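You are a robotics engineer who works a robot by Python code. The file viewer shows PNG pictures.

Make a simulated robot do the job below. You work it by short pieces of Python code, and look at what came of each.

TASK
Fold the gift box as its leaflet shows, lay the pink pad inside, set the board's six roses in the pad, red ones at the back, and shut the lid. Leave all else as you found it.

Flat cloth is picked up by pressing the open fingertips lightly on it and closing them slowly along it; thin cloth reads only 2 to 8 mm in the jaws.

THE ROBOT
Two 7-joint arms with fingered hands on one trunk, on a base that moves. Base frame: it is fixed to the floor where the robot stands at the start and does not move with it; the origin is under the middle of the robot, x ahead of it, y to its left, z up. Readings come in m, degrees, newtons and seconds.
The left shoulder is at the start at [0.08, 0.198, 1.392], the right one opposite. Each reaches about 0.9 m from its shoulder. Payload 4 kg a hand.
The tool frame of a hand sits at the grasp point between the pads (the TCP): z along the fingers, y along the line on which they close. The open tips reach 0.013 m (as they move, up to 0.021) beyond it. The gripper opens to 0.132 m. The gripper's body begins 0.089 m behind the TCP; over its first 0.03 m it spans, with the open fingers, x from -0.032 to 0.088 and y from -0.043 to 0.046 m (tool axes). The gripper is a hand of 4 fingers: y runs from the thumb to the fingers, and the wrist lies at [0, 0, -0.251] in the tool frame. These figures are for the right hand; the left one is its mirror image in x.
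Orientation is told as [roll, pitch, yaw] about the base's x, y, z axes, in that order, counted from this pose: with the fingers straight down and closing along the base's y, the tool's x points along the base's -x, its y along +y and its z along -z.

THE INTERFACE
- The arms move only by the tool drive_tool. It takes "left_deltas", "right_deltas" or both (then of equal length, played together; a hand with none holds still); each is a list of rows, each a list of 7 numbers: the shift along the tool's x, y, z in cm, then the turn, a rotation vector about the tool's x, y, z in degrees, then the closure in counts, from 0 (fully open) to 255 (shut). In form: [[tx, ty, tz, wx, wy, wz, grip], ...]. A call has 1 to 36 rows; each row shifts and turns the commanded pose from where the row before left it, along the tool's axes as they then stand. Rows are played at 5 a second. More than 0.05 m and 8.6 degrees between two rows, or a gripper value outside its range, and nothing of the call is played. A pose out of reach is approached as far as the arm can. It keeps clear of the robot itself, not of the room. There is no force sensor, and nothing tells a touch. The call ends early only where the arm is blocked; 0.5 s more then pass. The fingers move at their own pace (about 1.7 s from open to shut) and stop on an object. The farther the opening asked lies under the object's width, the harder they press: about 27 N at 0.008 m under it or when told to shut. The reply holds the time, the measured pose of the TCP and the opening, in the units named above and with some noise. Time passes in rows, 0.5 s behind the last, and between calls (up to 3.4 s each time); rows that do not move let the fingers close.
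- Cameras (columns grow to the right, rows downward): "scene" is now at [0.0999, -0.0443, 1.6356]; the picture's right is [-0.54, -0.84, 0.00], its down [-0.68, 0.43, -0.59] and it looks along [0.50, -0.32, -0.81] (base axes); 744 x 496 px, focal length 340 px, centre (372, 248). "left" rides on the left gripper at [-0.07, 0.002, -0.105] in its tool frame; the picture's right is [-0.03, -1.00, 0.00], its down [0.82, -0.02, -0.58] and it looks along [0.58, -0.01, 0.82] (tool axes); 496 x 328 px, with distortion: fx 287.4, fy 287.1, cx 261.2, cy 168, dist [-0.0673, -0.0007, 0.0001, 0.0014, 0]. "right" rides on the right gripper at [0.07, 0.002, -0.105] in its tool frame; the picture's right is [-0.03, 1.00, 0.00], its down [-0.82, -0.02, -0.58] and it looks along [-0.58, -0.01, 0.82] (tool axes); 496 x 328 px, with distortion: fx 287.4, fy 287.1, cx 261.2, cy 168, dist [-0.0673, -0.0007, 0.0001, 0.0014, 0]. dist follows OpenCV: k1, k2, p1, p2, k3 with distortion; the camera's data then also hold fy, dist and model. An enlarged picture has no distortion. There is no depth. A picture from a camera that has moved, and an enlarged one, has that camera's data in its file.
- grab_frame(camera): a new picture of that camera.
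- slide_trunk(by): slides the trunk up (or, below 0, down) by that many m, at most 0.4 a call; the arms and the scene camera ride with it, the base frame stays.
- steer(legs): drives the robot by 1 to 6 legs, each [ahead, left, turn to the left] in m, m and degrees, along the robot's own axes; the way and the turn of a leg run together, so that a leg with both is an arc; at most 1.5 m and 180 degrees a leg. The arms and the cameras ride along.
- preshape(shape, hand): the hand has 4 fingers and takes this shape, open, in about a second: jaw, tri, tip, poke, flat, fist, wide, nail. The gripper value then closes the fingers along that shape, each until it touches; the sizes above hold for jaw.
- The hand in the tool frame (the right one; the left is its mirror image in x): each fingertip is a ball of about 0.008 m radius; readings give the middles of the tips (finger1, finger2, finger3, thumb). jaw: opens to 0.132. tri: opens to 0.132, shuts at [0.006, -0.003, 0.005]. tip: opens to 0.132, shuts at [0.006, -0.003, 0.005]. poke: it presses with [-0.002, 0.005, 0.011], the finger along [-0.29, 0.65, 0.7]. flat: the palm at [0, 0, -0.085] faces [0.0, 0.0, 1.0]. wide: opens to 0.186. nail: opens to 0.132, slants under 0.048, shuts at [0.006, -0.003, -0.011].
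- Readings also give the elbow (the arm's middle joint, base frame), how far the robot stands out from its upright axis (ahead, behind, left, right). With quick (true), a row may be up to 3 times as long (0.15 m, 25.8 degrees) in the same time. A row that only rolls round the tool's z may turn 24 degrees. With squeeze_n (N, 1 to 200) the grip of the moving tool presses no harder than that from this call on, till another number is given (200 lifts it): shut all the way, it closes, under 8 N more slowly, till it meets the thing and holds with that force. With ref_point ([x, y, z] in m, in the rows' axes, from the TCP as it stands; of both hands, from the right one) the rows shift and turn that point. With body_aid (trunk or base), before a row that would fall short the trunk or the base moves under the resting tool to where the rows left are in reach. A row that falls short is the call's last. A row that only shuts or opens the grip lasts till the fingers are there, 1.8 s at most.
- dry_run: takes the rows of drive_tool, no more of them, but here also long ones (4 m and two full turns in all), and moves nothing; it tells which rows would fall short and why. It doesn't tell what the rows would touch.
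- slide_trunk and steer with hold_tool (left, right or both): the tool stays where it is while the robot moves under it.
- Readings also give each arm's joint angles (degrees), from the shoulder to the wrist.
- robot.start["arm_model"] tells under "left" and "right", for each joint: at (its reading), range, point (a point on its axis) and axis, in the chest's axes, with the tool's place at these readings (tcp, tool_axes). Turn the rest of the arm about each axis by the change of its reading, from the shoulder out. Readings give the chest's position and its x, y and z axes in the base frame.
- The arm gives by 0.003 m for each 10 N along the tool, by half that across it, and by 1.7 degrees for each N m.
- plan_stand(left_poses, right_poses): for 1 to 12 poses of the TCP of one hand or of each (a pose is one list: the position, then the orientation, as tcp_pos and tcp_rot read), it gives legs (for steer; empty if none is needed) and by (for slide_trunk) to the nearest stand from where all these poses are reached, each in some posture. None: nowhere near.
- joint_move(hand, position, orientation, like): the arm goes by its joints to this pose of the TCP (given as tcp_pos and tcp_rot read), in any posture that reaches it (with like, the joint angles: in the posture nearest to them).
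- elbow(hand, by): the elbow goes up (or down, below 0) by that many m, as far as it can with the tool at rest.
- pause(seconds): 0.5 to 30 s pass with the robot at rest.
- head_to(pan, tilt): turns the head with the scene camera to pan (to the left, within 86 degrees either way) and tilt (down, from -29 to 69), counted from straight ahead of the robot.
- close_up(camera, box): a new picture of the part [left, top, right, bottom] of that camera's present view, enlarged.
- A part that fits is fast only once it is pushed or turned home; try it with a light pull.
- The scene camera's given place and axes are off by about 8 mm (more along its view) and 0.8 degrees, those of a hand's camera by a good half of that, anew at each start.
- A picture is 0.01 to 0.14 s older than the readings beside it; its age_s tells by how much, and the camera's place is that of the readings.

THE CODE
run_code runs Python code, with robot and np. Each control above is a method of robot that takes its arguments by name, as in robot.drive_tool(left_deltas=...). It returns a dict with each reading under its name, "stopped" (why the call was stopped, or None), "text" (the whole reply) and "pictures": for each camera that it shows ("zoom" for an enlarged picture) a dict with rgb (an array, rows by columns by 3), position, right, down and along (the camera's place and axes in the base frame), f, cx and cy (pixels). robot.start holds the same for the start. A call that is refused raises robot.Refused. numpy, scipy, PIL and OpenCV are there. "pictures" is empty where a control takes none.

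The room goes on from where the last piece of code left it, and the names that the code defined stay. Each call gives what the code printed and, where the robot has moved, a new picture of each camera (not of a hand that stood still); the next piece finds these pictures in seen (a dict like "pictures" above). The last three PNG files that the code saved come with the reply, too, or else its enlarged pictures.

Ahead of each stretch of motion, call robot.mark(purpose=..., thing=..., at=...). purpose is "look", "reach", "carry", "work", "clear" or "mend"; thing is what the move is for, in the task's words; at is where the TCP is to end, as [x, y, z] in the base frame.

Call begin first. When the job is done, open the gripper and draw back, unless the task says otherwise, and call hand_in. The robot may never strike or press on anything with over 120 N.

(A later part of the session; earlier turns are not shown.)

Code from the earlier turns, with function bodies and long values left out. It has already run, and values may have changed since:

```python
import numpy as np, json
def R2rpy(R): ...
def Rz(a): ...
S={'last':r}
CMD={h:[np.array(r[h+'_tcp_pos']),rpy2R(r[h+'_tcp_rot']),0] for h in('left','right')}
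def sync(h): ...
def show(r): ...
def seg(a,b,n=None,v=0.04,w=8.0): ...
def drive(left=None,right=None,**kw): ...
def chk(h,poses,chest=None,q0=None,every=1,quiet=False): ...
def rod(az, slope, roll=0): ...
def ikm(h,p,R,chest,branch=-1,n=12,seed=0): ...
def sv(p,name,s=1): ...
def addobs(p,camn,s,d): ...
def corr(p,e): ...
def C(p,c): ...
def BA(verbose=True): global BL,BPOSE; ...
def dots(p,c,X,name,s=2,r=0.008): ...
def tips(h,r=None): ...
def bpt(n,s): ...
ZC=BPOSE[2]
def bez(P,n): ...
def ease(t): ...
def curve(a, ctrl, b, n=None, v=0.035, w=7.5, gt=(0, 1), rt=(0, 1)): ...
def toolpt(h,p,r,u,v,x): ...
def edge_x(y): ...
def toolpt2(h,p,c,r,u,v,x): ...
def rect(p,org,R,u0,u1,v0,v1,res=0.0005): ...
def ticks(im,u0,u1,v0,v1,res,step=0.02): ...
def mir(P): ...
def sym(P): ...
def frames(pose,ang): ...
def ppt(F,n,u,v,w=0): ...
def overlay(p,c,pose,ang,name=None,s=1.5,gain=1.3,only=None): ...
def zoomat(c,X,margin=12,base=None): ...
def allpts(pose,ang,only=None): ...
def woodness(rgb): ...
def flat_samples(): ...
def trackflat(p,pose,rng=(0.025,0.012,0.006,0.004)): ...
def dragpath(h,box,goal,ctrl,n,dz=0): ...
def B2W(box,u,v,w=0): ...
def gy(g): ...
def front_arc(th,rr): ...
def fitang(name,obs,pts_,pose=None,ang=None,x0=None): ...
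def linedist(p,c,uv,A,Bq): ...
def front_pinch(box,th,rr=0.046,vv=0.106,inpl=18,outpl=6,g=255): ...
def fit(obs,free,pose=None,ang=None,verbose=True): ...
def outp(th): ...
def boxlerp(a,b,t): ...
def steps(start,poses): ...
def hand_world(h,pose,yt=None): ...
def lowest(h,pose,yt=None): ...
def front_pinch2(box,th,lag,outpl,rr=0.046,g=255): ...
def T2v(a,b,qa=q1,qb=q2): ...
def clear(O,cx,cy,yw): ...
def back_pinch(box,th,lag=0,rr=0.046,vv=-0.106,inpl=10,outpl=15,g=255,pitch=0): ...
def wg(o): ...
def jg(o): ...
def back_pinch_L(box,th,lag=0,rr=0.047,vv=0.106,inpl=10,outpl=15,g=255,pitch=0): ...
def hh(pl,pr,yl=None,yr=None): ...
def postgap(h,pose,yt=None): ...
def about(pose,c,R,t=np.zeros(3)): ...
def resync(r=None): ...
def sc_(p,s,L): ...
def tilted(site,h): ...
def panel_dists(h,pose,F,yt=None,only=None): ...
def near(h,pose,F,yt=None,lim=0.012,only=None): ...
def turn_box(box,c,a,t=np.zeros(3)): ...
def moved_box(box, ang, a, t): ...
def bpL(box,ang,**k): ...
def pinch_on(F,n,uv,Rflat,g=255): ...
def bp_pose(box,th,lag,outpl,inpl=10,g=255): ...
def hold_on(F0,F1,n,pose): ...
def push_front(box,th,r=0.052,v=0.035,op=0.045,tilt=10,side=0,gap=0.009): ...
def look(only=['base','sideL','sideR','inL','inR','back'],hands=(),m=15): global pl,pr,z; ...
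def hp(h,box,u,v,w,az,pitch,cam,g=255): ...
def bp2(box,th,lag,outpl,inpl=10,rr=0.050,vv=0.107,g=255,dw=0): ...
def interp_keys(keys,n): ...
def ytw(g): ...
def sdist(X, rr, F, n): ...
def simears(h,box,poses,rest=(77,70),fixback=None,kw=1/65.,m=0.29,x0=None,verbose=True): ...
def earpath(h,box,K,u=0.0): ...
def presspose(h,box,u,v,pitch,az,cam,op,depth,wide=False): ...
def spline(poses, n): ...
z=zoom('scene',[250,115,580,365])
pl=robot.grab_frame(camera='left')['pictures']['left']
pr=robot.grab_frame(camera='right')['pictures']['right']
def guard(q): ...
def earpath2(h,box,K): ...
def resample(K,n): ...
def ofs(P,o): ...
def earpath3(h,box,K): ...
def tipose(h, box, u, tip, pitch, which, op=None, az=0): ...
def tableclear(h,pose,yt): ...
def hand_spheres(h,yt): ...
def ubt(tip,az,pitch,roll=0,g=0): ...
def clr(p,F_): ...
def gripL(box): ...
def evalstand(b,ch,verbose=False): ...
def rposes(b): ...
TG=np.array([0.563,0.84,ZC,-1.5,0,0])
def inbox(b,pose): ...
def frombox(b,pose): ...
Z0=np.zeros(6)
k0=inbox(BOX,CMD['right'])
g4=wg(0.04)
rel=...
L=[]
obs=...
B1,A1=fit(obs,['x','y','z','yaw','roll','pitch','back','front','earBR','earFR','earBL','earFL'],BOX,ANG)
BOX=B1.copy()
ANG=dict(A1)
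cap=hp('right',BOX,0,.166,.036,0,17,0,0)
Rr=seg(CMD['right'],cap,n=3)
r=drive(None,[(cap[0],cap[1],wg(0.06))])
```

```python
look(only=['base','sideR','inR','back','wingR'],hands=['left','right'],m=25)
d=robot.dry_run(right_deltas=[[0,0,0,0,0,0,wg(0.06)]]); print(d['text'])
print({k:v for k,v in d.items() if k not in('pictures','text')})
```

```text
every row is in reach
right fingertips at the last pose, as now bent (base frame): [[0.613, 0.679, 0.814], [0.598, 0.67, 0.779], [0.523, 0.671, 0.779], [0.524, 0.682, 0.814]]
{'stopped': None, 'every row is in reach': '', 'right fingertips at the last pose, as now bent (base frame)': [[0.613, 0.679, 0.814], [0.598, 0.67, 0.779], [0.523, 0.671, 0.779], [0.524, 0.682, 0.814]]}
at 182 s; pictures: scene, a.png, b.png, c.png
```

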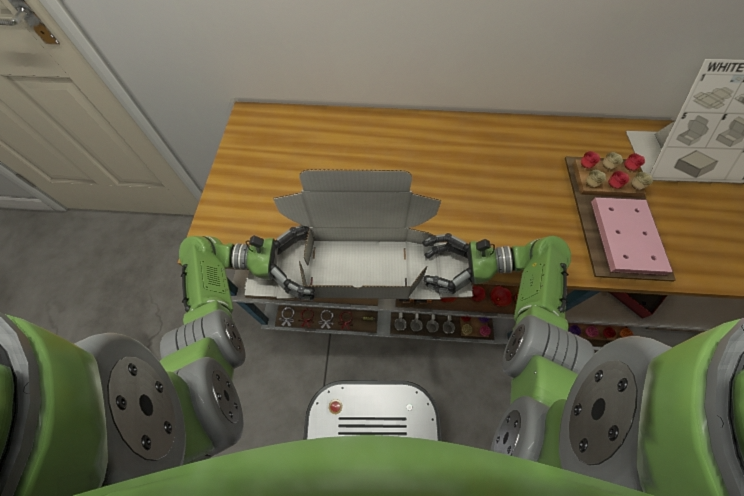

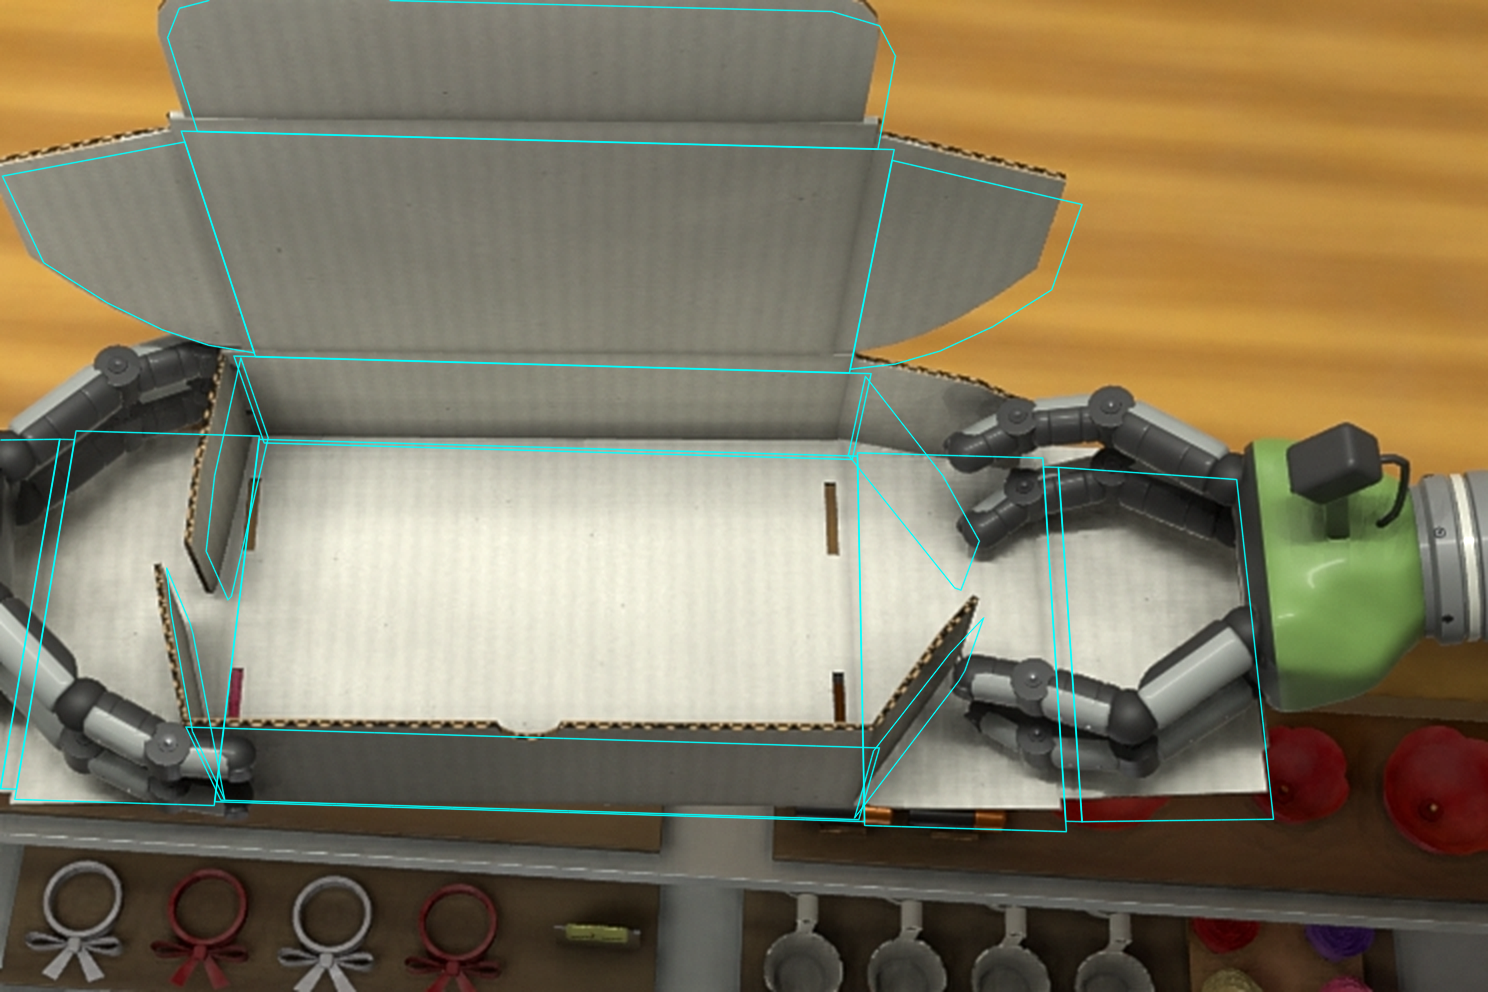

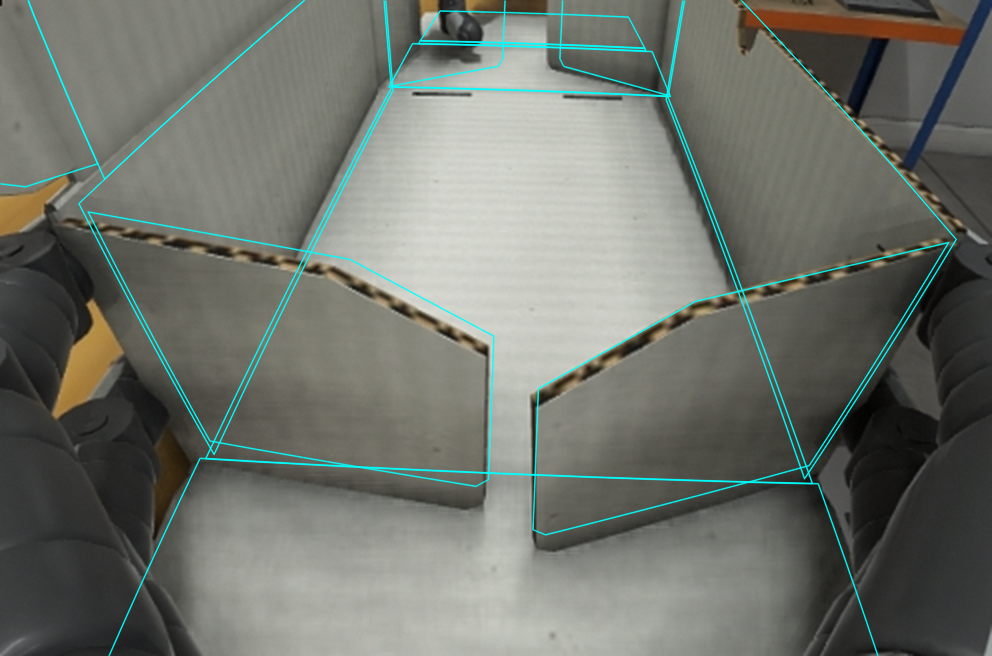

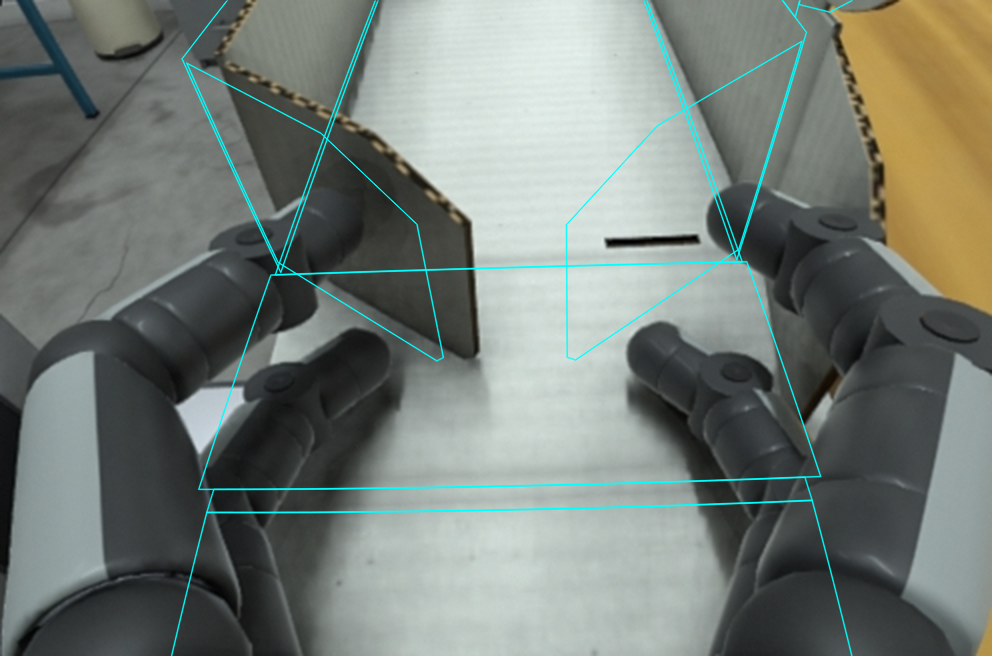

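```python
BOX[:]=[0.568,0.8405,ZC,0.4,0,0]; Rb=Rz(BOX[3])
k1=hp('right',BOX,-0.006,.192,.036,0,17,0,wg(0.06)); k2=hp('right',BOX,0,.210,.035,0,17,0,wg(0.075)); k3=hp('right',BOX,0,.210,.035,0,17,0,wg(0.10))
robot.mark(purpose='mend',thing='gift box right ears',at=[float(x) for x in k3[0]])
r=drive(None,[k1,k2,k3]); print(r['right_fingertips'])
ANG.update(earBR=28,earFR=28)
look(only=['base','sideR','inR','back','wingR'],hands=['right'],m=25)
```

```text
t 184.0 stopped: None base [0.1339, 0.8006, 0.2] chest z 1.2905
  left [0.5651 0.944  0.8037] [-0.4, -80.9, -89.5] open 0.1545 | err mm [1.2 0.1 1.5] deg 0.7 q [28.1, 7.6, 21.2, 38.8, 128.5, -146.6, 30.3]
  right [0.5701 0.6288 0.796 ] [-0.7, 73.1, -90.4] open 0.0966 | err mm [ 0.6 -1.7 -0.9] deg 0.3 q [31.7, 3.2, 43.5, 17.9, 113.8, -140.2, 18.9]
[[0.0185, 0.0578, 0.0047], [-0.0181, 0.0557, 0.0056], [-0.0184, -0.0566, 0.0057], [0.0191, -0.0582, 0.0041]]
at 184 s; pictures: scene, right, a.png, c.png
```

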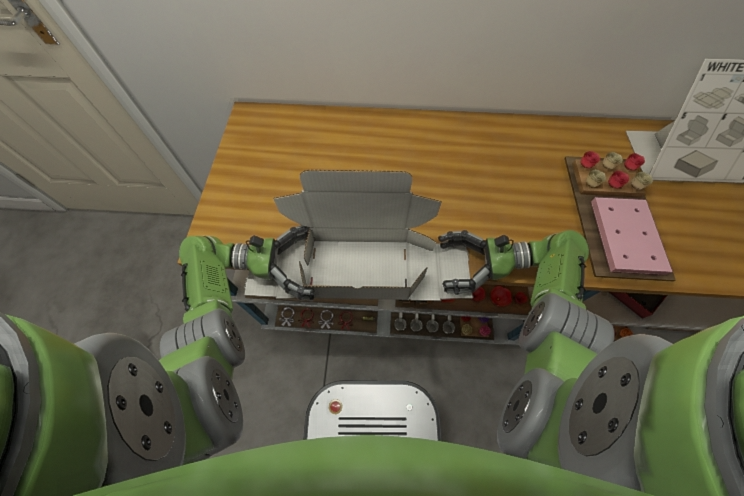

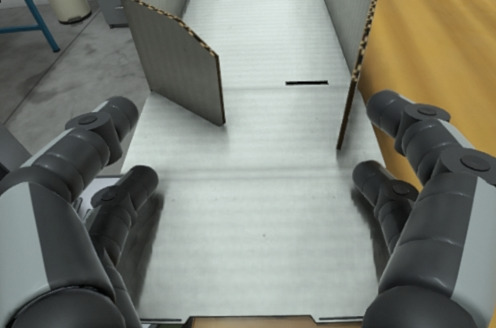

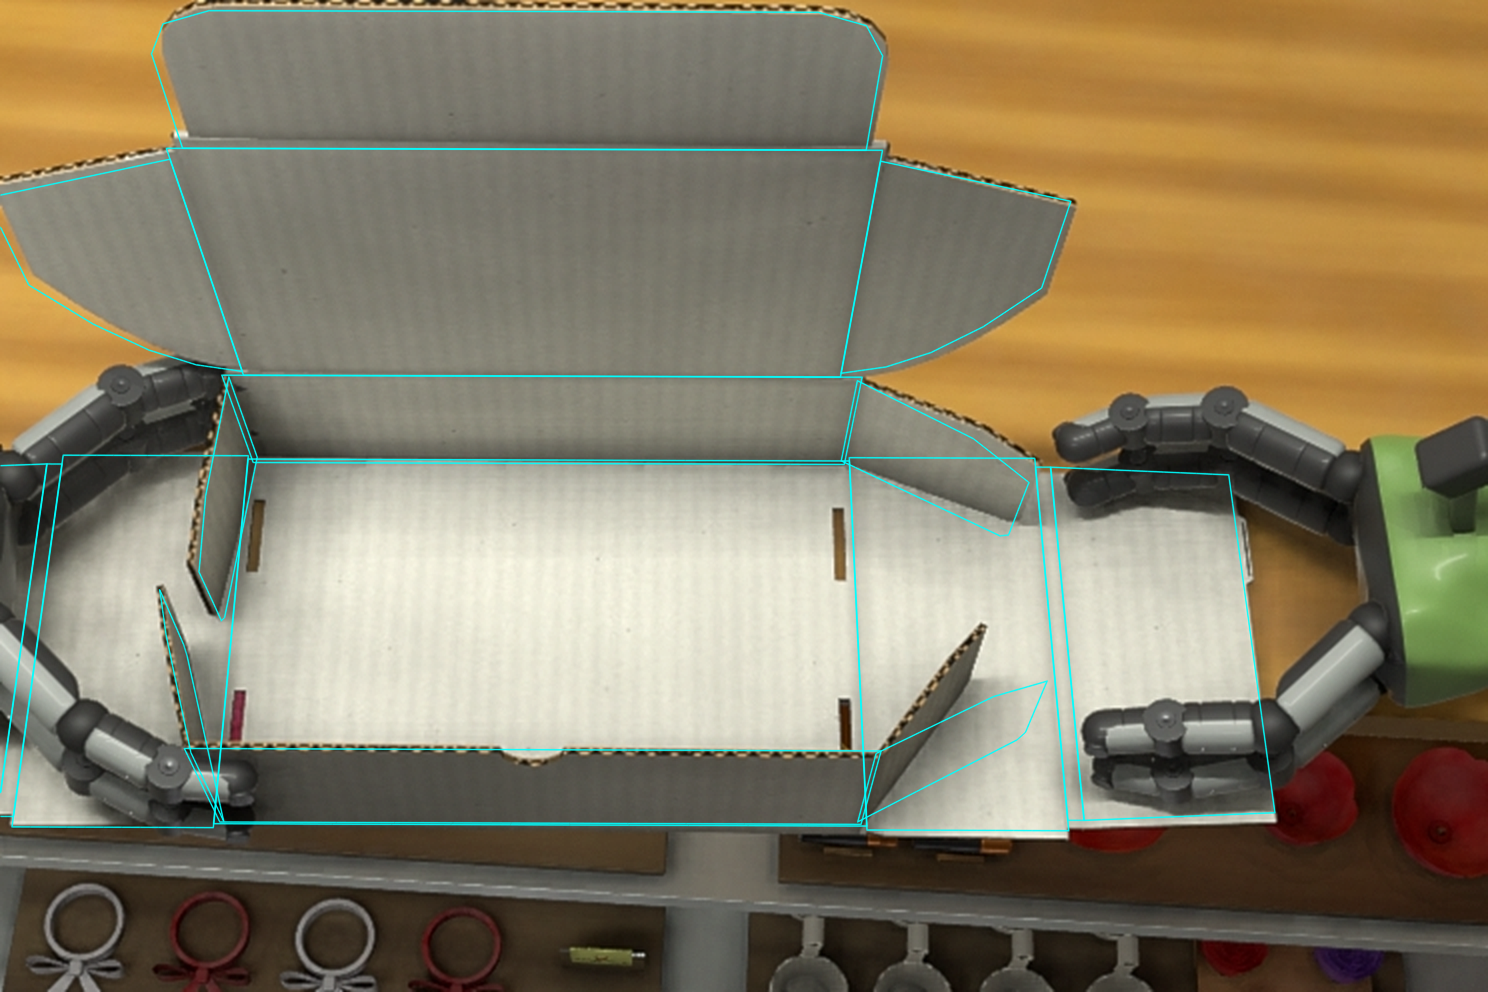

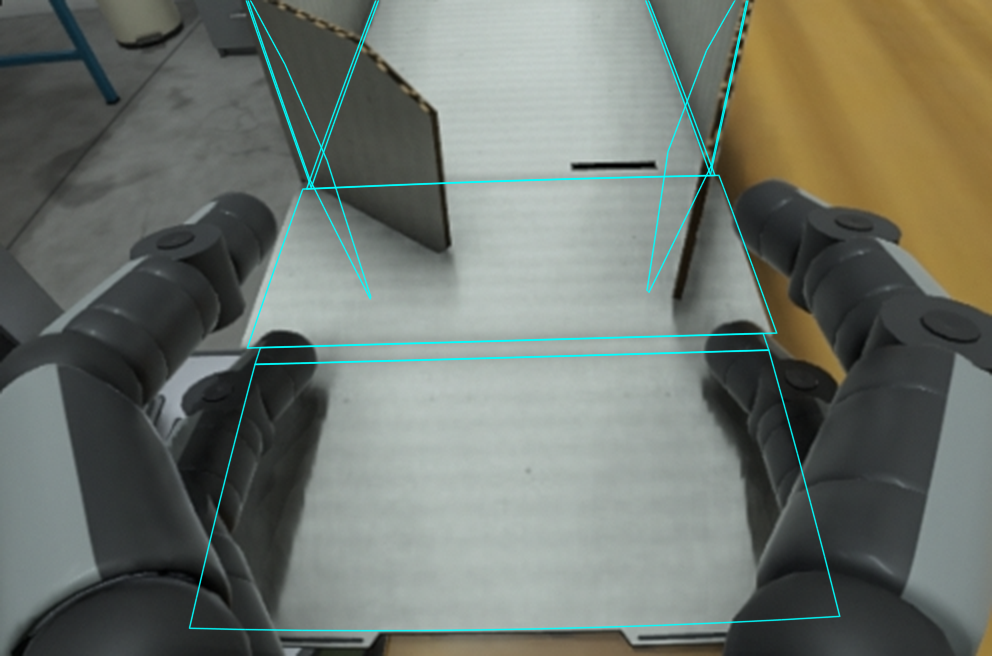

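```python
BOX[:]=[0.567,0.8395,ZC,0.0,0,0]; Rb=Rz(BOX[3])
KE=[(.014,.206,.036,0,17,.066),(.027,.196,.037,0,17,.066),(.027,.176,.038,0,17,.066),(.012,.170,.039,0,17,.066),(.001,.158,.040,0,17,.066),(0,.138,.04,0,17,.066),(0,.118,.04,0,17,.066),(0,.100,.04,0,17,.066),(0,.087,.04,0,17,.066)]
Rr=ofs(earpath3('right',BOX,KE),np.array([0,0.0015,0.001])); steps(CMD['right'],Rr)
for p in Rr[:4]: print(near('right',p,frames(BOX,dict(ANG,earBR=22,earFR=55)),0.041))
robot.mark(purpose='work',thing='gift box right ears',at=[float(x) for x in Rr[-1][0]])
r=drive(None,Rr); print(r['right_fingertips'])
ANG.update(earBR=150,earFR=150)
look(only=['base','sideR','inR','back','wingR'],hands=['left','right'],m=25)
```

```text
max step cm 2.0 deg 0.4
{'earBR': (4, (18, 41, 5)), 'topR': (10, (-18, -41, 5)), 'inR': (10, (-18, -41, 5))}
{'earBR': (10, (18, 41, 5)), 'sideR': (11, (-18, -41, 5)), 'topR': (11, (-18, -41, 5)), 'inR': (11, (-18, -41, 5))}
{'earBR': (3, (18, 41, 5)), 'earFR': (-2, (18, -41, 5)), 'sideR': (12, (-18, -41, 5))}
{'earBR': (-9, (18, 43, -2)), 'earFR': (-2, (18, -41, 5))}
t 187.0 stopped: None base [0.1339, 0.8006, 0.2] chest z 1.2893
  left [0.5655 0.9448 0.805 ] [-0.5, -80.7, -89.8] open 0.1556 | err mm [1.6 0.9 2.8] deg 0.5 q [28.0, 7.8, 21.5, 38.7, 128.6, -147.1, 30.8]
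  right [0.568  0.7532 0.8027] [-0.5, 73.2, -90.2] open 0.0624 | err mm [ 1.  -0.8 -0.2] deg 0.4 q [15.1, -13.1, 49.8, 33.4, 110.2, -120.6, 18.0]
[[0.0181, 0.0365, 0.0049], [-0.0185, 0.0386, 0.0045], [-0.0186, -0.0394, 0.0048], [0.018, -0.039, 0.0057]]
at 187 s; pictures: scene, right, a.png, b.png, c.png
```

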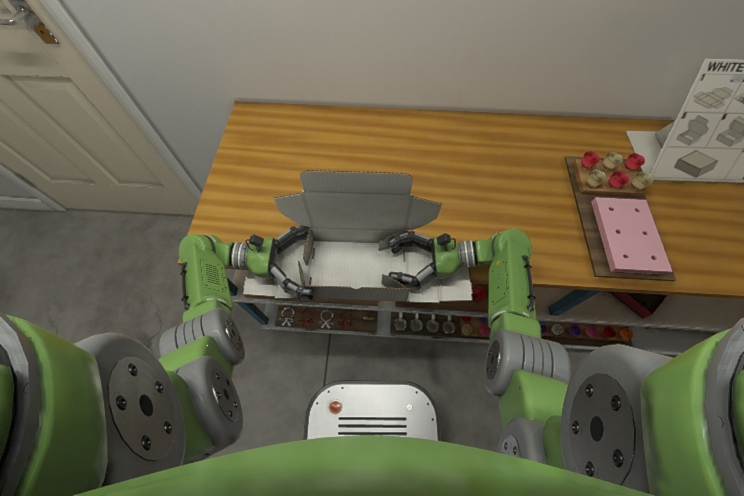

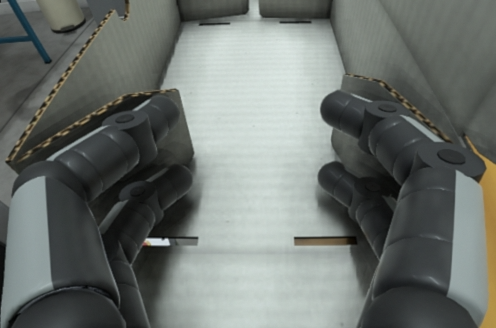

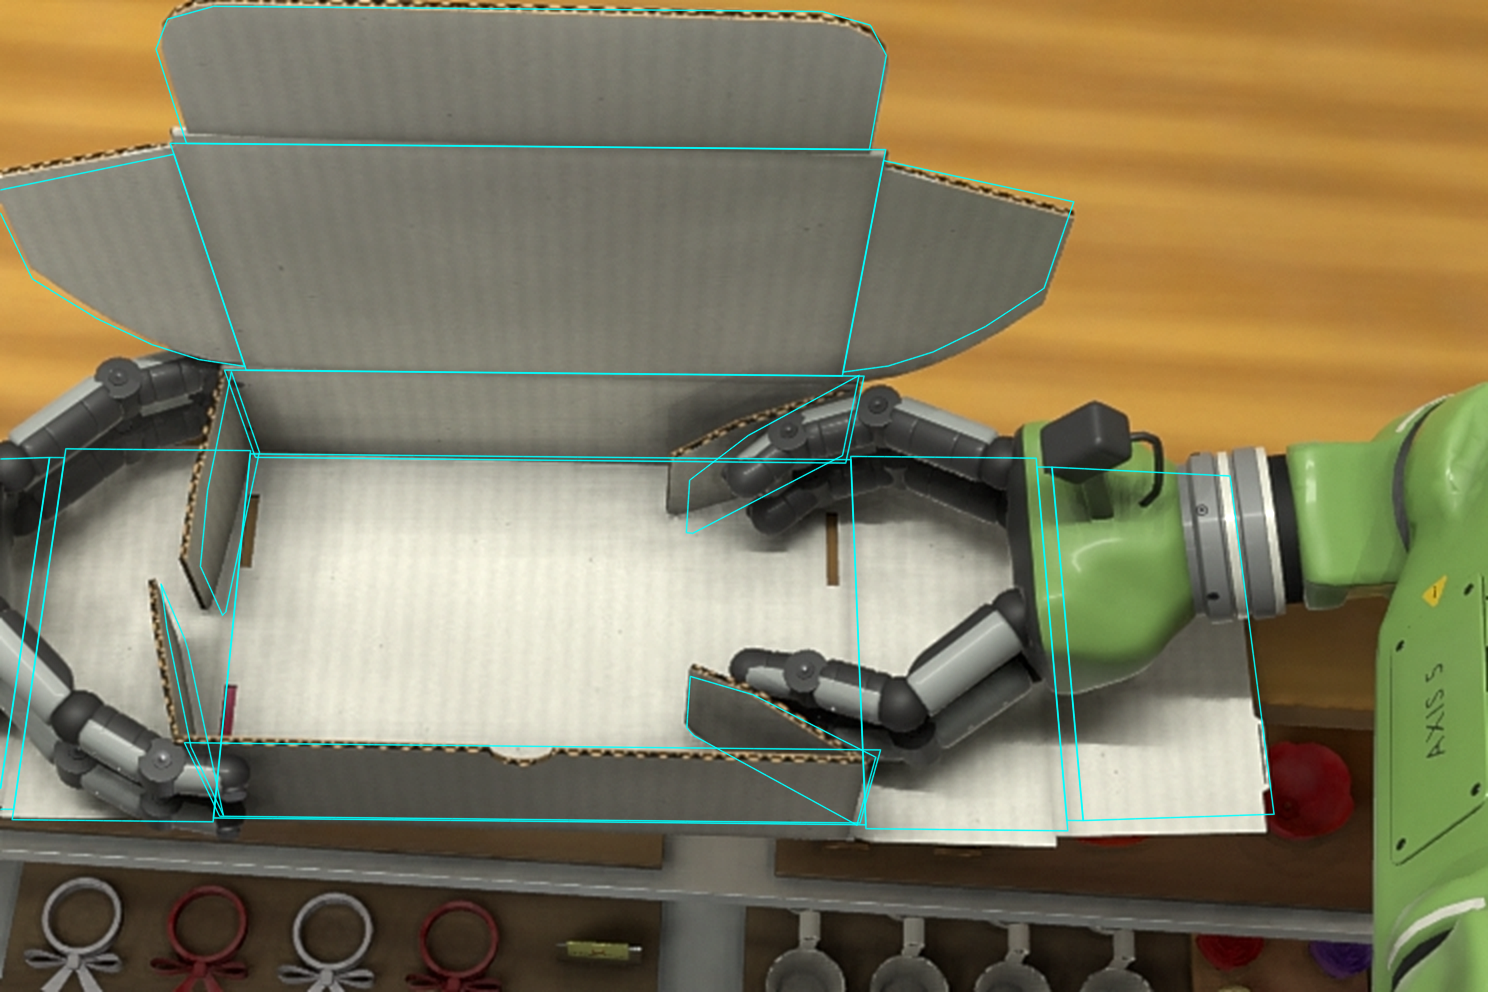

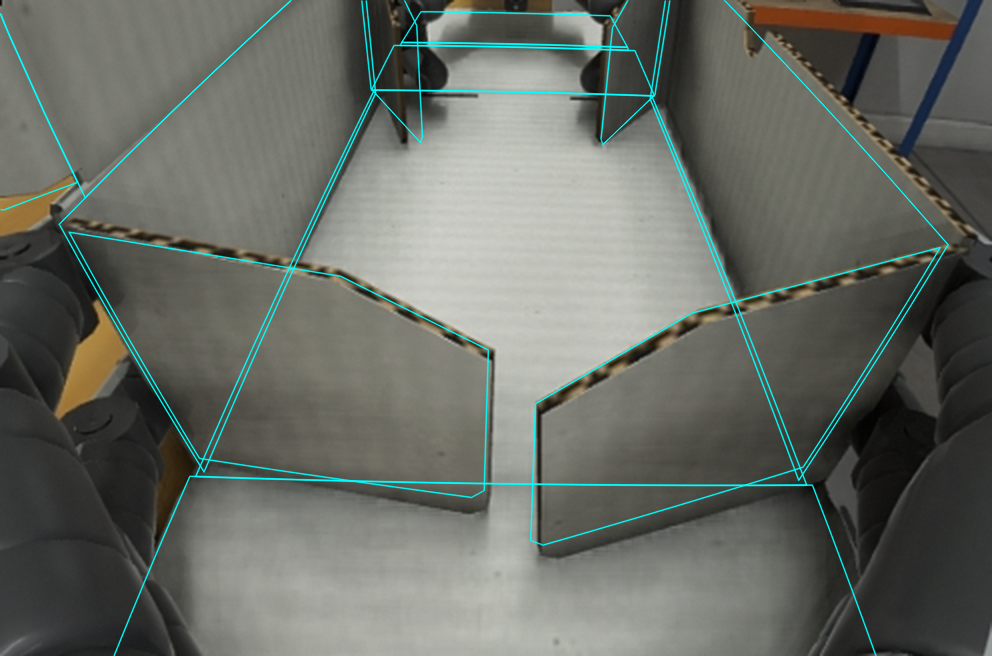

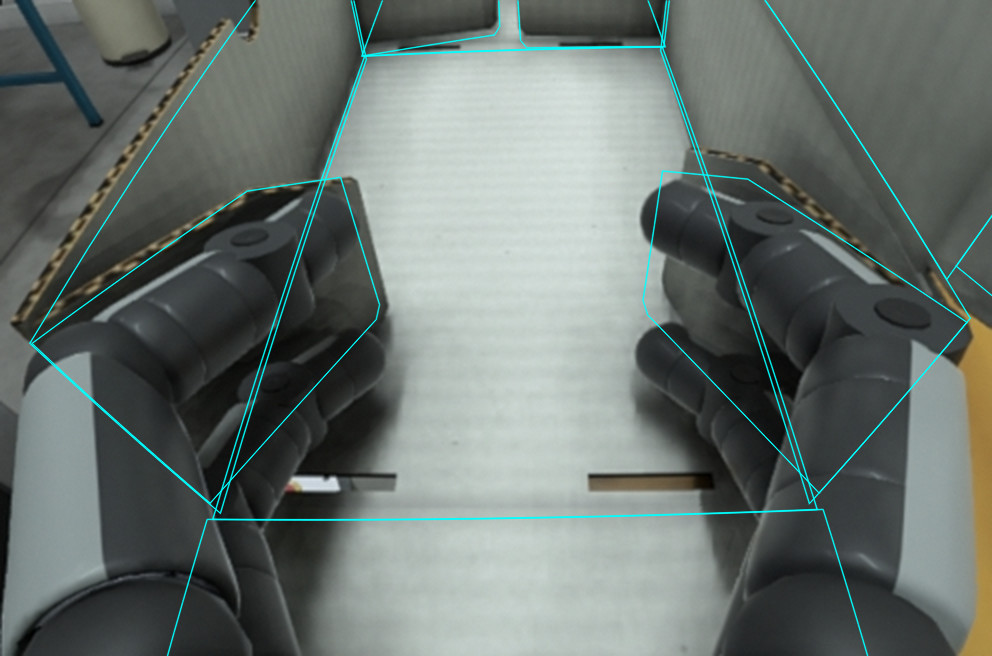

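```python
BOX[:]=[0.5655,0.8415,ZC,-0.8,0,0]; Rb=Rz(BOX[3]); ANG.update(earBR=86,earFR=77)
O=0.045; YT=O/2+0.008; gO=wg(O)
def wingpt(al,b1,b2,r,off):
    # point on the inner wall, r from the second crease, off outside its outer face; (v,w) for the left end
    e=lambda a: np.array([np.cos(np.radians(a)),np.sin(np.radians(a))])
    return np.array([0.120,-0.001])+0.074*e(al)+0.006*e(al+b1)+r*e(al+b1+b2)+off*e(al+b1+b2-90)
def wingang(h,al,b1,b2): s='L' if h=='left' else 'R'; return {'side'+s:al,'top'+s:b1,'in'+s:b2}
def pushpose(h,box,al,b1,b2,r,u,pitch,az,op=None):
    s='L' if h=='left' else 'R'; F_=frames(box,dict(ANG,**wingang(h,al,b1,b2))); off=0.0105; op=op or O
    for it in range(4):
        tip=wingpt(al,b1,b2,r,off); p=tipose(h,box,u,tip,pitch,1,op=op,az=0)
        if az:
            c=B2W(box,u,tip[0]*(1 if h=='left' else -1),tip[1]); p=about(p,c,Rz(az*(1 if h=='left' else -1)))
        X,rr,H=hand_world(h,p,op/2+0.008); d=sdist(X,rr,F_,'in'+s)[0].min(); off-=d-0.0008
    return p
def entry(h,box,u,v,w,pitch,az):
    p=tipose(h,box,u,(v,w),pitch,1,az=0); s=1 if h=='left' else -1
    return about(p,B2W(box,u,v*s,w),Rz(az*s))
k0=tuple(CMD['right'])
k1=hp('right',BOX,0,.125,.042,0,17,0,wg(0.06))
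k2=hp('right',BOX,-0.008,.19,.06,3,18,15,gO)
k3=hp('right',BOX,-0.06,.268,.058,20,18,75,gO)
k4=entry('right',BOX,-0.078,0.288,0.0,16,26)
k5=entry('right',BOX,-0.072,0.282,-0.024,15,26)
k6=entry('right',BOX,-0.050,0.254,-0.024,15,24)
Rr=spline([k0,k1,k2,k3,k4,k5,k6],17); steps(CMD['right'],Rr); o=chk('right',Rr,every=3); print([float(round(guard(x[0]),2)) for x in o])
F=frames(BOX,ANG)
for p in Rr: print(np.round(Rb.T@(p[0]-BOX[:3]),3),tableclear('right',p,ytw(p[2])),near('right',p,F,yt=ytw(p[2]),lim=0.012))
KW=[(0,.052,-.050,15,24),(12,.052,-.050,13,23),(25,.052,-.049,11,21),(38,.052,-.047,10,18),(51,.052,-.042,10,14),(64,.052,-.030,12,9),(77,.052,-.018,15,4),(88,.052,-.010,20,0)]
W1=[pushpose('right',BOX,al,0,0,r_,u,pt,az) for al,r_,u,pt,az in KW]
o2=chk('right',W1,q0=o[-1][0]); print([float(round(guard(x[0]),2)) for x in o2])
for p,k in zip(W1,KW): print(k[0],np.round(Rb.T@(p[0]-BOX[:3]),3),tableclear('right',p,YT),near('right',p,frames(BOX,dict(ANG,sideR=k[0])),yt=YT,lim=0.012))
```

```text
max step cm 4.1 deg 6.3
0 [0.564 0.72  0.804] q [  20  -12   50   32  112 -126   19] e 0.0mm 0.0 post 0.989 dq 6 elbow [0.3  0.57 1.02] wr [0.56 0.48 0.88]
3 [0.552 0.643 0.822] q [  33  -14   54   34  118 -141   10] e 0.0mm 0.0 post 0.911 dq 5 elbow [0.29 0.56 1.02] wr [0.53 0.41 0.9 ]
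6 [0.536 0.614 0.822] q [  39  -19   53   42  119 -143   -6] e 0.0mm 0.0 post 0.880 dq 6 elbow [0.27 0.56 1.01] wr [0.49 0.38 0.91]
9 [0.518 0.594 0.821] q [  46  -23   51   50  121 -146  -23] e 0.0mm 0.0 post 0.859 dq 6 elbow [0.25 0.57 1.  ] wr [0.45 0.37 0.91]
12 [0.496 0.567 0.812] q [  54  -23   47   52  126 -151  -40] e 0.0mm 0.0 post 0.833 dq 6 elbow [0.23 0.58 1.  ] wr [0.41 0.34 0.89]
15 [0.485 0.55  0.71 ] q [  60    0   17   40  110 -136  -81] e 0.0mm 0.0 post 0.819 dq 12 elbow [0.25 0.54 0.97] wr [0.38 0.33 0.77]
16 [0.507 0.577 0.71 ] q [  53   -1   16   42  109 -131  -82] e 0.0mm 0.0 post 0.844 dq 7 elbow [0.26 0.54 0.97] wr [0.4  0.36 0.77]
[0.07, 0.09, 0.11, 0.13, 0.15, 0.18, 0.2, 0.23, 0.25, 0.27, 0.29, 0.31, 0.31, 0.25, 0.13, 0.0, 0.01]
[ 0.    -0.121  0.042] 0.017 {'earBR': (-9, (18, 40, -3)), 'earFR': (-9, (18, -42, -10))}
[-0.003 -0.154  0.049] 0.027 {'earFR': (9, (18, -35, 5))}
[-0.006 -0.183  0.059] 0.033 {}
[-0.011 -0.198  0.06 ] 0.032 {}
[-0.015 -0.21   0.06 ] 0.031 {}
[-0.02 -0.22  0.06] 0.03 {}
[-0.026 -0.228  0.06 ] 0.03 {}
[-0.032 -0.235  0.06 ] 0.03 {}
[-0.038 -0.242  0.059] 0.031 {}
[-0.044 -0.248  0.059] 0.032 {}
[-0.05  -0.256  0.059] 0.034 {}
[-0.057 -0.264  0.058] 0.036 {}
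[-0.066 -0.276  0.05 ] 0.037 {}
[-0.077 -0.291  0.017] 0.041 {}
[-0.084 -0.3   -0.022] 0.037 {}
[-0.077 -0.293 -0.052] 0.031 {}
[-0.055 -0.266 -0.052] 0.01 {'inR': (-1, (18, 40, -27))}
0 [0.507 0.579 0.706] q [  53    0   15   41  109 -130  -84] e 0.0mm 0.0 post 0.846 dq 1 elbow [0.26 0.54 0.97] wr [0.4  0.36 0.77]
1 [0.507 0.578 0.738] q [  53   -5   22   44  116 -137  -74] e 0.0mm 0.0 post 0.842 dq 9 elbow [0.25 0.55 0.97] wr [0.41 0.35 0.79]
2 [0.509 0.585 0.772] q [  51  -10   30   46  123 -143  -65] e 0.0mm 0.0 post 0.845 dq 9 elbow [0.25 0.56 0.98] wr [0.42 0.36 0.82]
3 [0.512 0.6   0.802] q [  48  -15   37   48  129 -148  -57] e 0.0mm 0.0 post 0.856 dq 8 elbow [0.25 0.57 0.99] wr [0.43 0.37 0.85]
4 [0.518 0.619 0.826] q [  44  -18   42   49  133 -150  -51] e 0.0mm 0.0 post 0.872 dq 6 elbow [0.25 0.57 0.99] wr [0.45 0.38 0.87]
5 [0.531 0.642 0.845] q [  37  -18   45   52  132 -149  -48] e 0.0mm 0.0 post 0.897 dq 6 elbow [0.26 0.57 1.  ] wr [0.49 0.4  0.9 ]
6 [0.544 0.668 0.859] q [  30  -18   46   54  129 -146  -46] e 0.0mm 0.0 post 0.929 dq 7 elbow [0.27 0.58 1.  ] wr [0.52 0.43 0.92]
7 [0.553 0.692 0.866] q [  24  -17   48   56  124 -143  -45] e 0.0mm 0.0 post 0.963 dq 6 elbow [0.27 0.58 1.  ] wr [0.55 0.46 0.95]
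[0.0, 0.07, 0.14, 0.19, 0.21, 0.19, 0.15, 0.12]
0 [-0.055 -0.264 -0.055] 0.01 {'inR': (0, (18, 40, -27))}
12 [-0.055 -0.264 -0.024] 0.012 {'inR': (1, (18, 38, -17))}
25 [-0.053 -0.257  0.01 ] 0.013 {'inR': (1, (18, 38, -17))}
38 [-0.05  -0.242  0.04 ] 0.014 {'inR': (1, (18, 30, 5))}
51 [-0.044 -0.224  0.064] 0.025 {'inR': (1, (18, 30, 5))}
64 [-0.032 -0.2    0.083] 0.039 {'inR': (1, (18, 30, 5))}
77 [-0.019 -0.173  0.097] 0.055 {'inR': (1, (18, 30, 5))}
88 [-0.01  -0.15   0.104] 0.065 {'inR': (1, (-18, 30, 5))}
at 187 s; pictures: none, as the robot has not moved
```

```python
def pp(P):
    for p in P: print(np.round(p[0],4),np.round(R2rpy(p[1]),1),round(p[2]))
pp(Rr); print(); pp(W1); print(KW if not hasattr(KW,'__len__') else len(KW))
```

```text
[0.5641 0.7201 0.8037] [ -0.   73.  -90.7] 172
[0.5606 0.6876 0.8104] [ 17.8  71.6 -73.2] 181
[0.5566 0.659  0.8205] [ 33.7  68.4 -57.6] 190
[0.552  0.6432 0.8219] [ 44.2  63.7 -47.6] 193
[0.5472 0.6314 0.8218] [ 51.1  58.3 -41.2] 193
[0.542  0.6218 0.8218] [ 56.1  52.7 -36.7] 193
[0.5365 0.6138 0.8216] [ 59.9  46.8 -33.5] 193
[0.5307 0.6068 0.8215] [ 62.9  40.9 -31.1] 193
[0.5246 0.6003 0.8212] [ 65.3  34.9 -29.2] 193
[0.5182 0.5937 0.8209] [ 67.4  28.8 -27.8] 193
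[0.5114 0.5864 0.8205] [ 69.2  22.7 -26.7] 193
[0.5044 0.5779 0.8201] [ 70.8  16.5 -25.8] 193
[0.4959 0.5665 0.8121] [ 72.   11.1 -25.8] 193
[0.4847 0.552  0.7788] [ 72.9   6.  -26.2] 193
[0.4777 0.5431 0.7397] [ 73.8   0.9 -26.7] 193
[0.4845 0.5499 0.7097] [ 75.    0.  -26.7] 193
[0.5066 0.5767 0.7097] [ 75.    0.  -24.8] 193

[0.5066 0.5787 0.7064] [ 75.    0.  -24.8] 193
[0.5072 0.5778 0.7383] [ 77.    0.  -23.8] 193
[0.5091 0.5851 0.7716] [ 79.    0.  -21.8] 193
[0.512  0.6    0.8022] [ 80.    0.  -18.8] 193
[0.5179 0.6186 0.8257] [ 80.    0.  -14.8] 193
[0.5309 0.6416 0.8452] [78.   0.  -9.8] 193
[0.5442 0.6684 0.8588] [75.   0.  -4.8] 193
[0.5534 0.6918 0.8655] [70.   0.  -0.8] 193
8
at 187 s; pictures: none, as the robot has not moved
```

```python
look(hands=('left','right')); show(S['last'])
print(KW); 
for k in (k0,k1,k2,k3,k4,k5,k6): print(np.round(k[0],4),np.round(R2rpy(k[1]),1),round(k[2]))
```

```text
t 187.0 stopped: None base [0.1339, 0.8006, 0.2] chest z 1.2893
  left [0.5655 0.9448 0.805 ] [-0.5, -80.7, -89.8] open 0.1556 | err mm [1.6 0.9 2.8] deg 0.5 q [28.0, 7.8, 21.5, 38.7, 128.6, -147.1, 30.8]
  right [0.568  0.7532 0.8027] [-0.5, 73.2, -90.2] open 0.0624 | err mm [ 1.  -0.8 -0.2] deg 0.4 q [15.1, -13.1, 49.8, 33.4, 110.2, -120.6, 18.0]
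[(0, 0.052, -0.05, 15, 24), (12, 0.052, -0.05, 13, 23), (25, 0.052, -0.049, 11, 21), (38, 0.052, -0.047, 10, 18), (51, 0.052, -0.042, 10, 14), (64, 0.052, -0.03, 12, 9), (77, 0.052, -0.018, 15, 4), (88, 0.052, -0.01, 20, 0)]
[0.567  0.754  0.8029] [  0.  73. -90.] 165
[0.5638 0.7165 0.8039] [  0.   73.  -90.8] 173
[0.5548 0.6516 0.8219] [ 38.5  66.7 -52.9] 193
[0.5018 0.5744 0.8199] [ 71.4  14.2 -25.5] 193
[0.4775 0.5428 0.7339] [ 74.    0.  -26.8] 193
[0.4838 0.5492 0.7097] [ 75.    0.  -26.8] 193
[0.5066 0.5767 0.7097] [ 75.    0.  -24.8] 193
at 187 s; pictures: a.png, b.png, c.png
```

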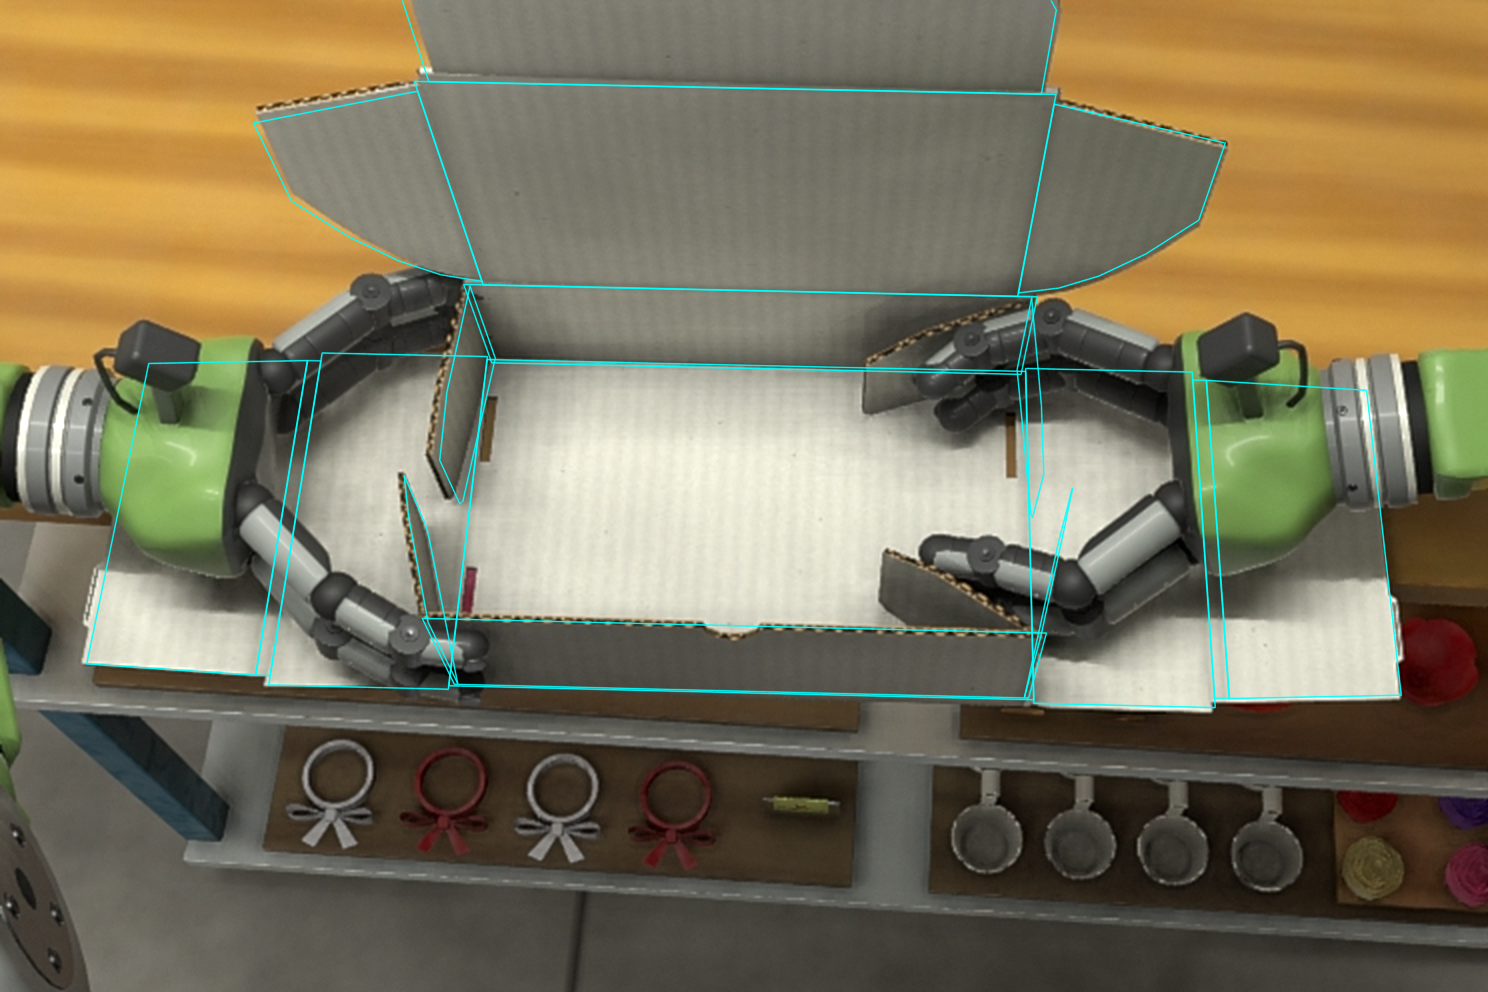

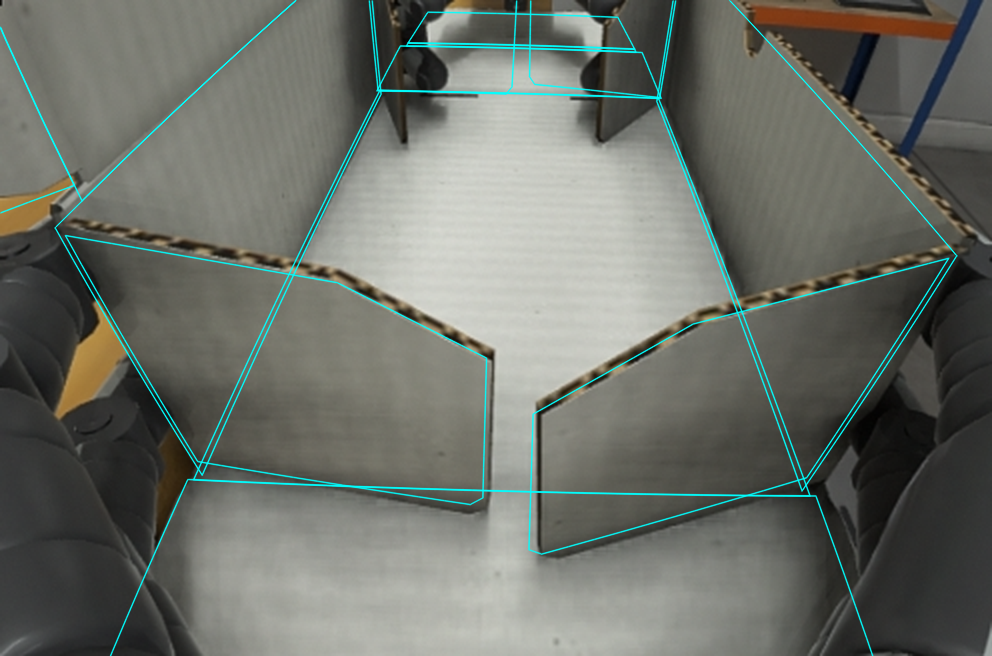

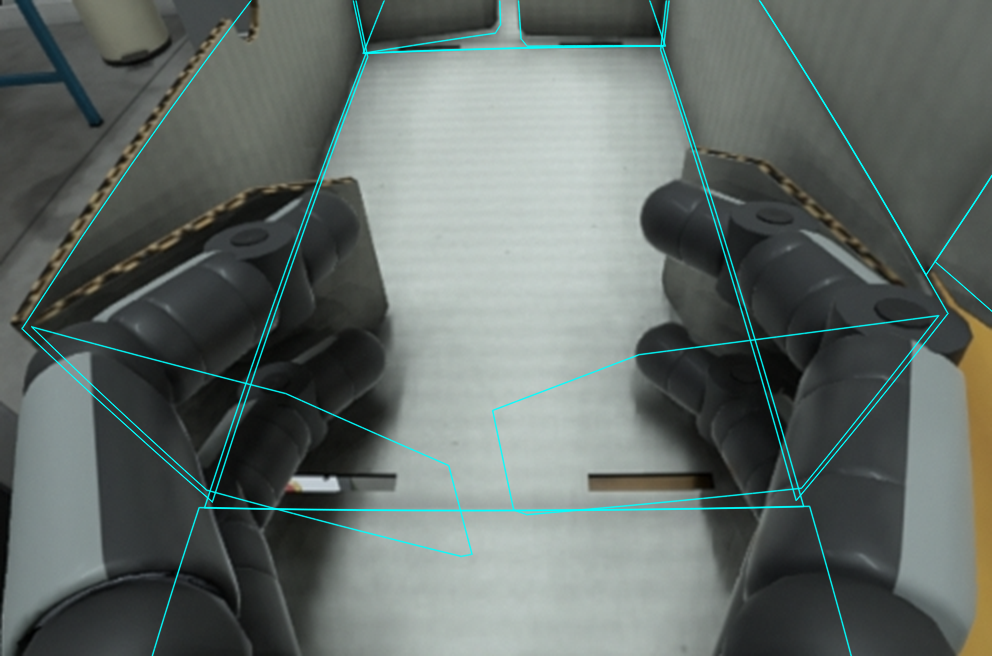

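```python
def report(h,P,angs=None,q0=None,other=None,chest=None,lim=0.012):
    o=chk(h,P,quiet=True,q0=q0,chest=chest)
    for i,(p,x) in enumerate(zip(P,o)):
        A=dict(ANG); 
        if angs is not None: A.update(angs[i] if isinstance(angs,list) else angs)
        F=frames(BOX,A); yt=ytw(p[2]); q=x[0]; Pj=x[6]
        print(i,np.round(p[0],3),np.round(q).astype(int),'e%.1f g%.2f reach%.3f tab%.3f'%(x[1]*1000,guard(q),np.linalg.norm(Pj[5]-Pj[1]),tableclear(h,p,yt)),{k:v[0] for k,v in near(h,p,F,yt,lim).items()}, ('hh %.3f'%(hh(p,other,yt,ytw(other[2])) if h=='left' else hh(other,p,0.086,yt)) if other else ''))
    return o
o=report('right',Rr+W1,angs=[{'earBR':165,'earFR':150}]*3+[{}]*14+[{'sideR':k[0]} for k in KW])
```

```text
0 [0.564 0.72  0.804] [  20  -12   50   32  112 -126   19] e0.0 g0.07 reach0.555 tab0.017 {} 
1 [0.561 0.688 0.81 ] [  25  -12   52   32  114 -132   17] e0.0 g0.09 reach0.551 tab0.027 {} 
2 [0.557 0.659 0.821] [  30  -13   54   32  117 -138   15] e0.0 g0.11 reach0.546 tab0.033 {} 
3 [0.552 0.643 0.822] [  33  -14   54   34  118 -141   10] e0.0 g0.13 reach0.541 tab0.032 {} 
4 [0.547 0.631 0.822] [  35  -16   54   37  118 -142    5] e0.0 g0.15 reach0.536 tab0.031 {} 
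5 [0.542 0.622 0.822] [  37  -17   54   40  118 -143    0] e0.0 g0.18 reach0.530 tab0.030 {} 
6 [0.536 0.614 0.822] [  39  -19   53   42  119 -143   -6] e0.0 g0.20 reach0.525 tab0.030 {} 
7 [0.531 0.607 0.821] [  41  -20   53   45  119 -144  -12] e0.0 g0.23 reach0.520 tab0.030 {} 
8 [0.525 0.6   0.821] [  43  -22   52   47  120 -145  -17] e0.0 g0.25 reach0.515 tab0.031 {} 
9 [0.518 0.594 0.821] [  46  -23   51   50  121 -146  -23] e0.0 g0.27 reach0.512 tab0.032 {} 
10 [0.511 0.586 0.821] [  48  -23   50   51  123 -147  -29] e0.0 g0.29 reach0.510 tab0.034 {} 
11 [0.504 0.578 0.82 ] [  51  -24   49   52  125 -150  -34] e0.0 g0.31 reach0.510 tab0.036 {} 
12 [0.496 0.567 0.812] [  54  -23   47   52  126 -151  -40] e0.0 g0.31 reach0.517 tab0.037 {} 
13 [0.485 0.552 0.779] [  58  -17   38   49  123 -150  -52] e0.0 g0.25 reach0.544 tab0.041 {} 
14 [0.478 0.543 0.74 ] [  61   -9   27   46  116 -145  -68] e0.0 g0.13 reach0.577 tab0.037 {} 
15 [0.485 0.55  0.71 ] [  60    0   17   40  110 -136  -81] e0.0 g0.00 reach0.605 tab0.031 {} 
16 [0.507 0.577 0.71 ] [  53   -1   16   42  109 -131  -82] e0.0 g0.01 reach0.604 tab0.010 {'inR': -1} 
17 [0.507 0.579 0.706] [  53    0   15   41  109 -130  -84] e0.0 g0.00 reach0.606 tab0.010 {'inR': 0} 
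18 [0.507 0.578 0.738] [  53   -5   22   44  116 -137  -74] e0.0 g0.07 reach0.589 tab0.012 {'inR': 1} 
19 [0.509 0.585 0.772] [  51  -10   30   46  123 -143  -65] e0.0 g0.14 reach0.571 tab0.013 {'inR': 1} 
20 [0.512 0.6   0.802] [  48  -15   37   48  129 -148  -57] e0.0 g0.19 reach0.551 tab0.014 {'inR': 1} 
21 [0.518 0.619 0.826] [  44  -18   42   49  133 -150  -51] e0.0 g0.21 reach0.536 tab0.025 {'inR': 1} 
22 [0.531 0.642 0.845] [  37  -18   45   52  132 -149  -48] e0.0 g0.19 reach0.523 tab0.039 {'inR': 1} 
23 [0.544 0.668 0.859] [  30  -18   46   54  129 -146  -46] e0.0 g0.15 reach0.513 tab0.055 {'inR': 1} 
24 [0.553 0.692 0.866] [  24  -17   48   56  124 -143  -45] e0.0 g0.12 reach0.501 tab0.065 {'inR': 1}
at 187 s; pictures: none, as the robot has not moved
```

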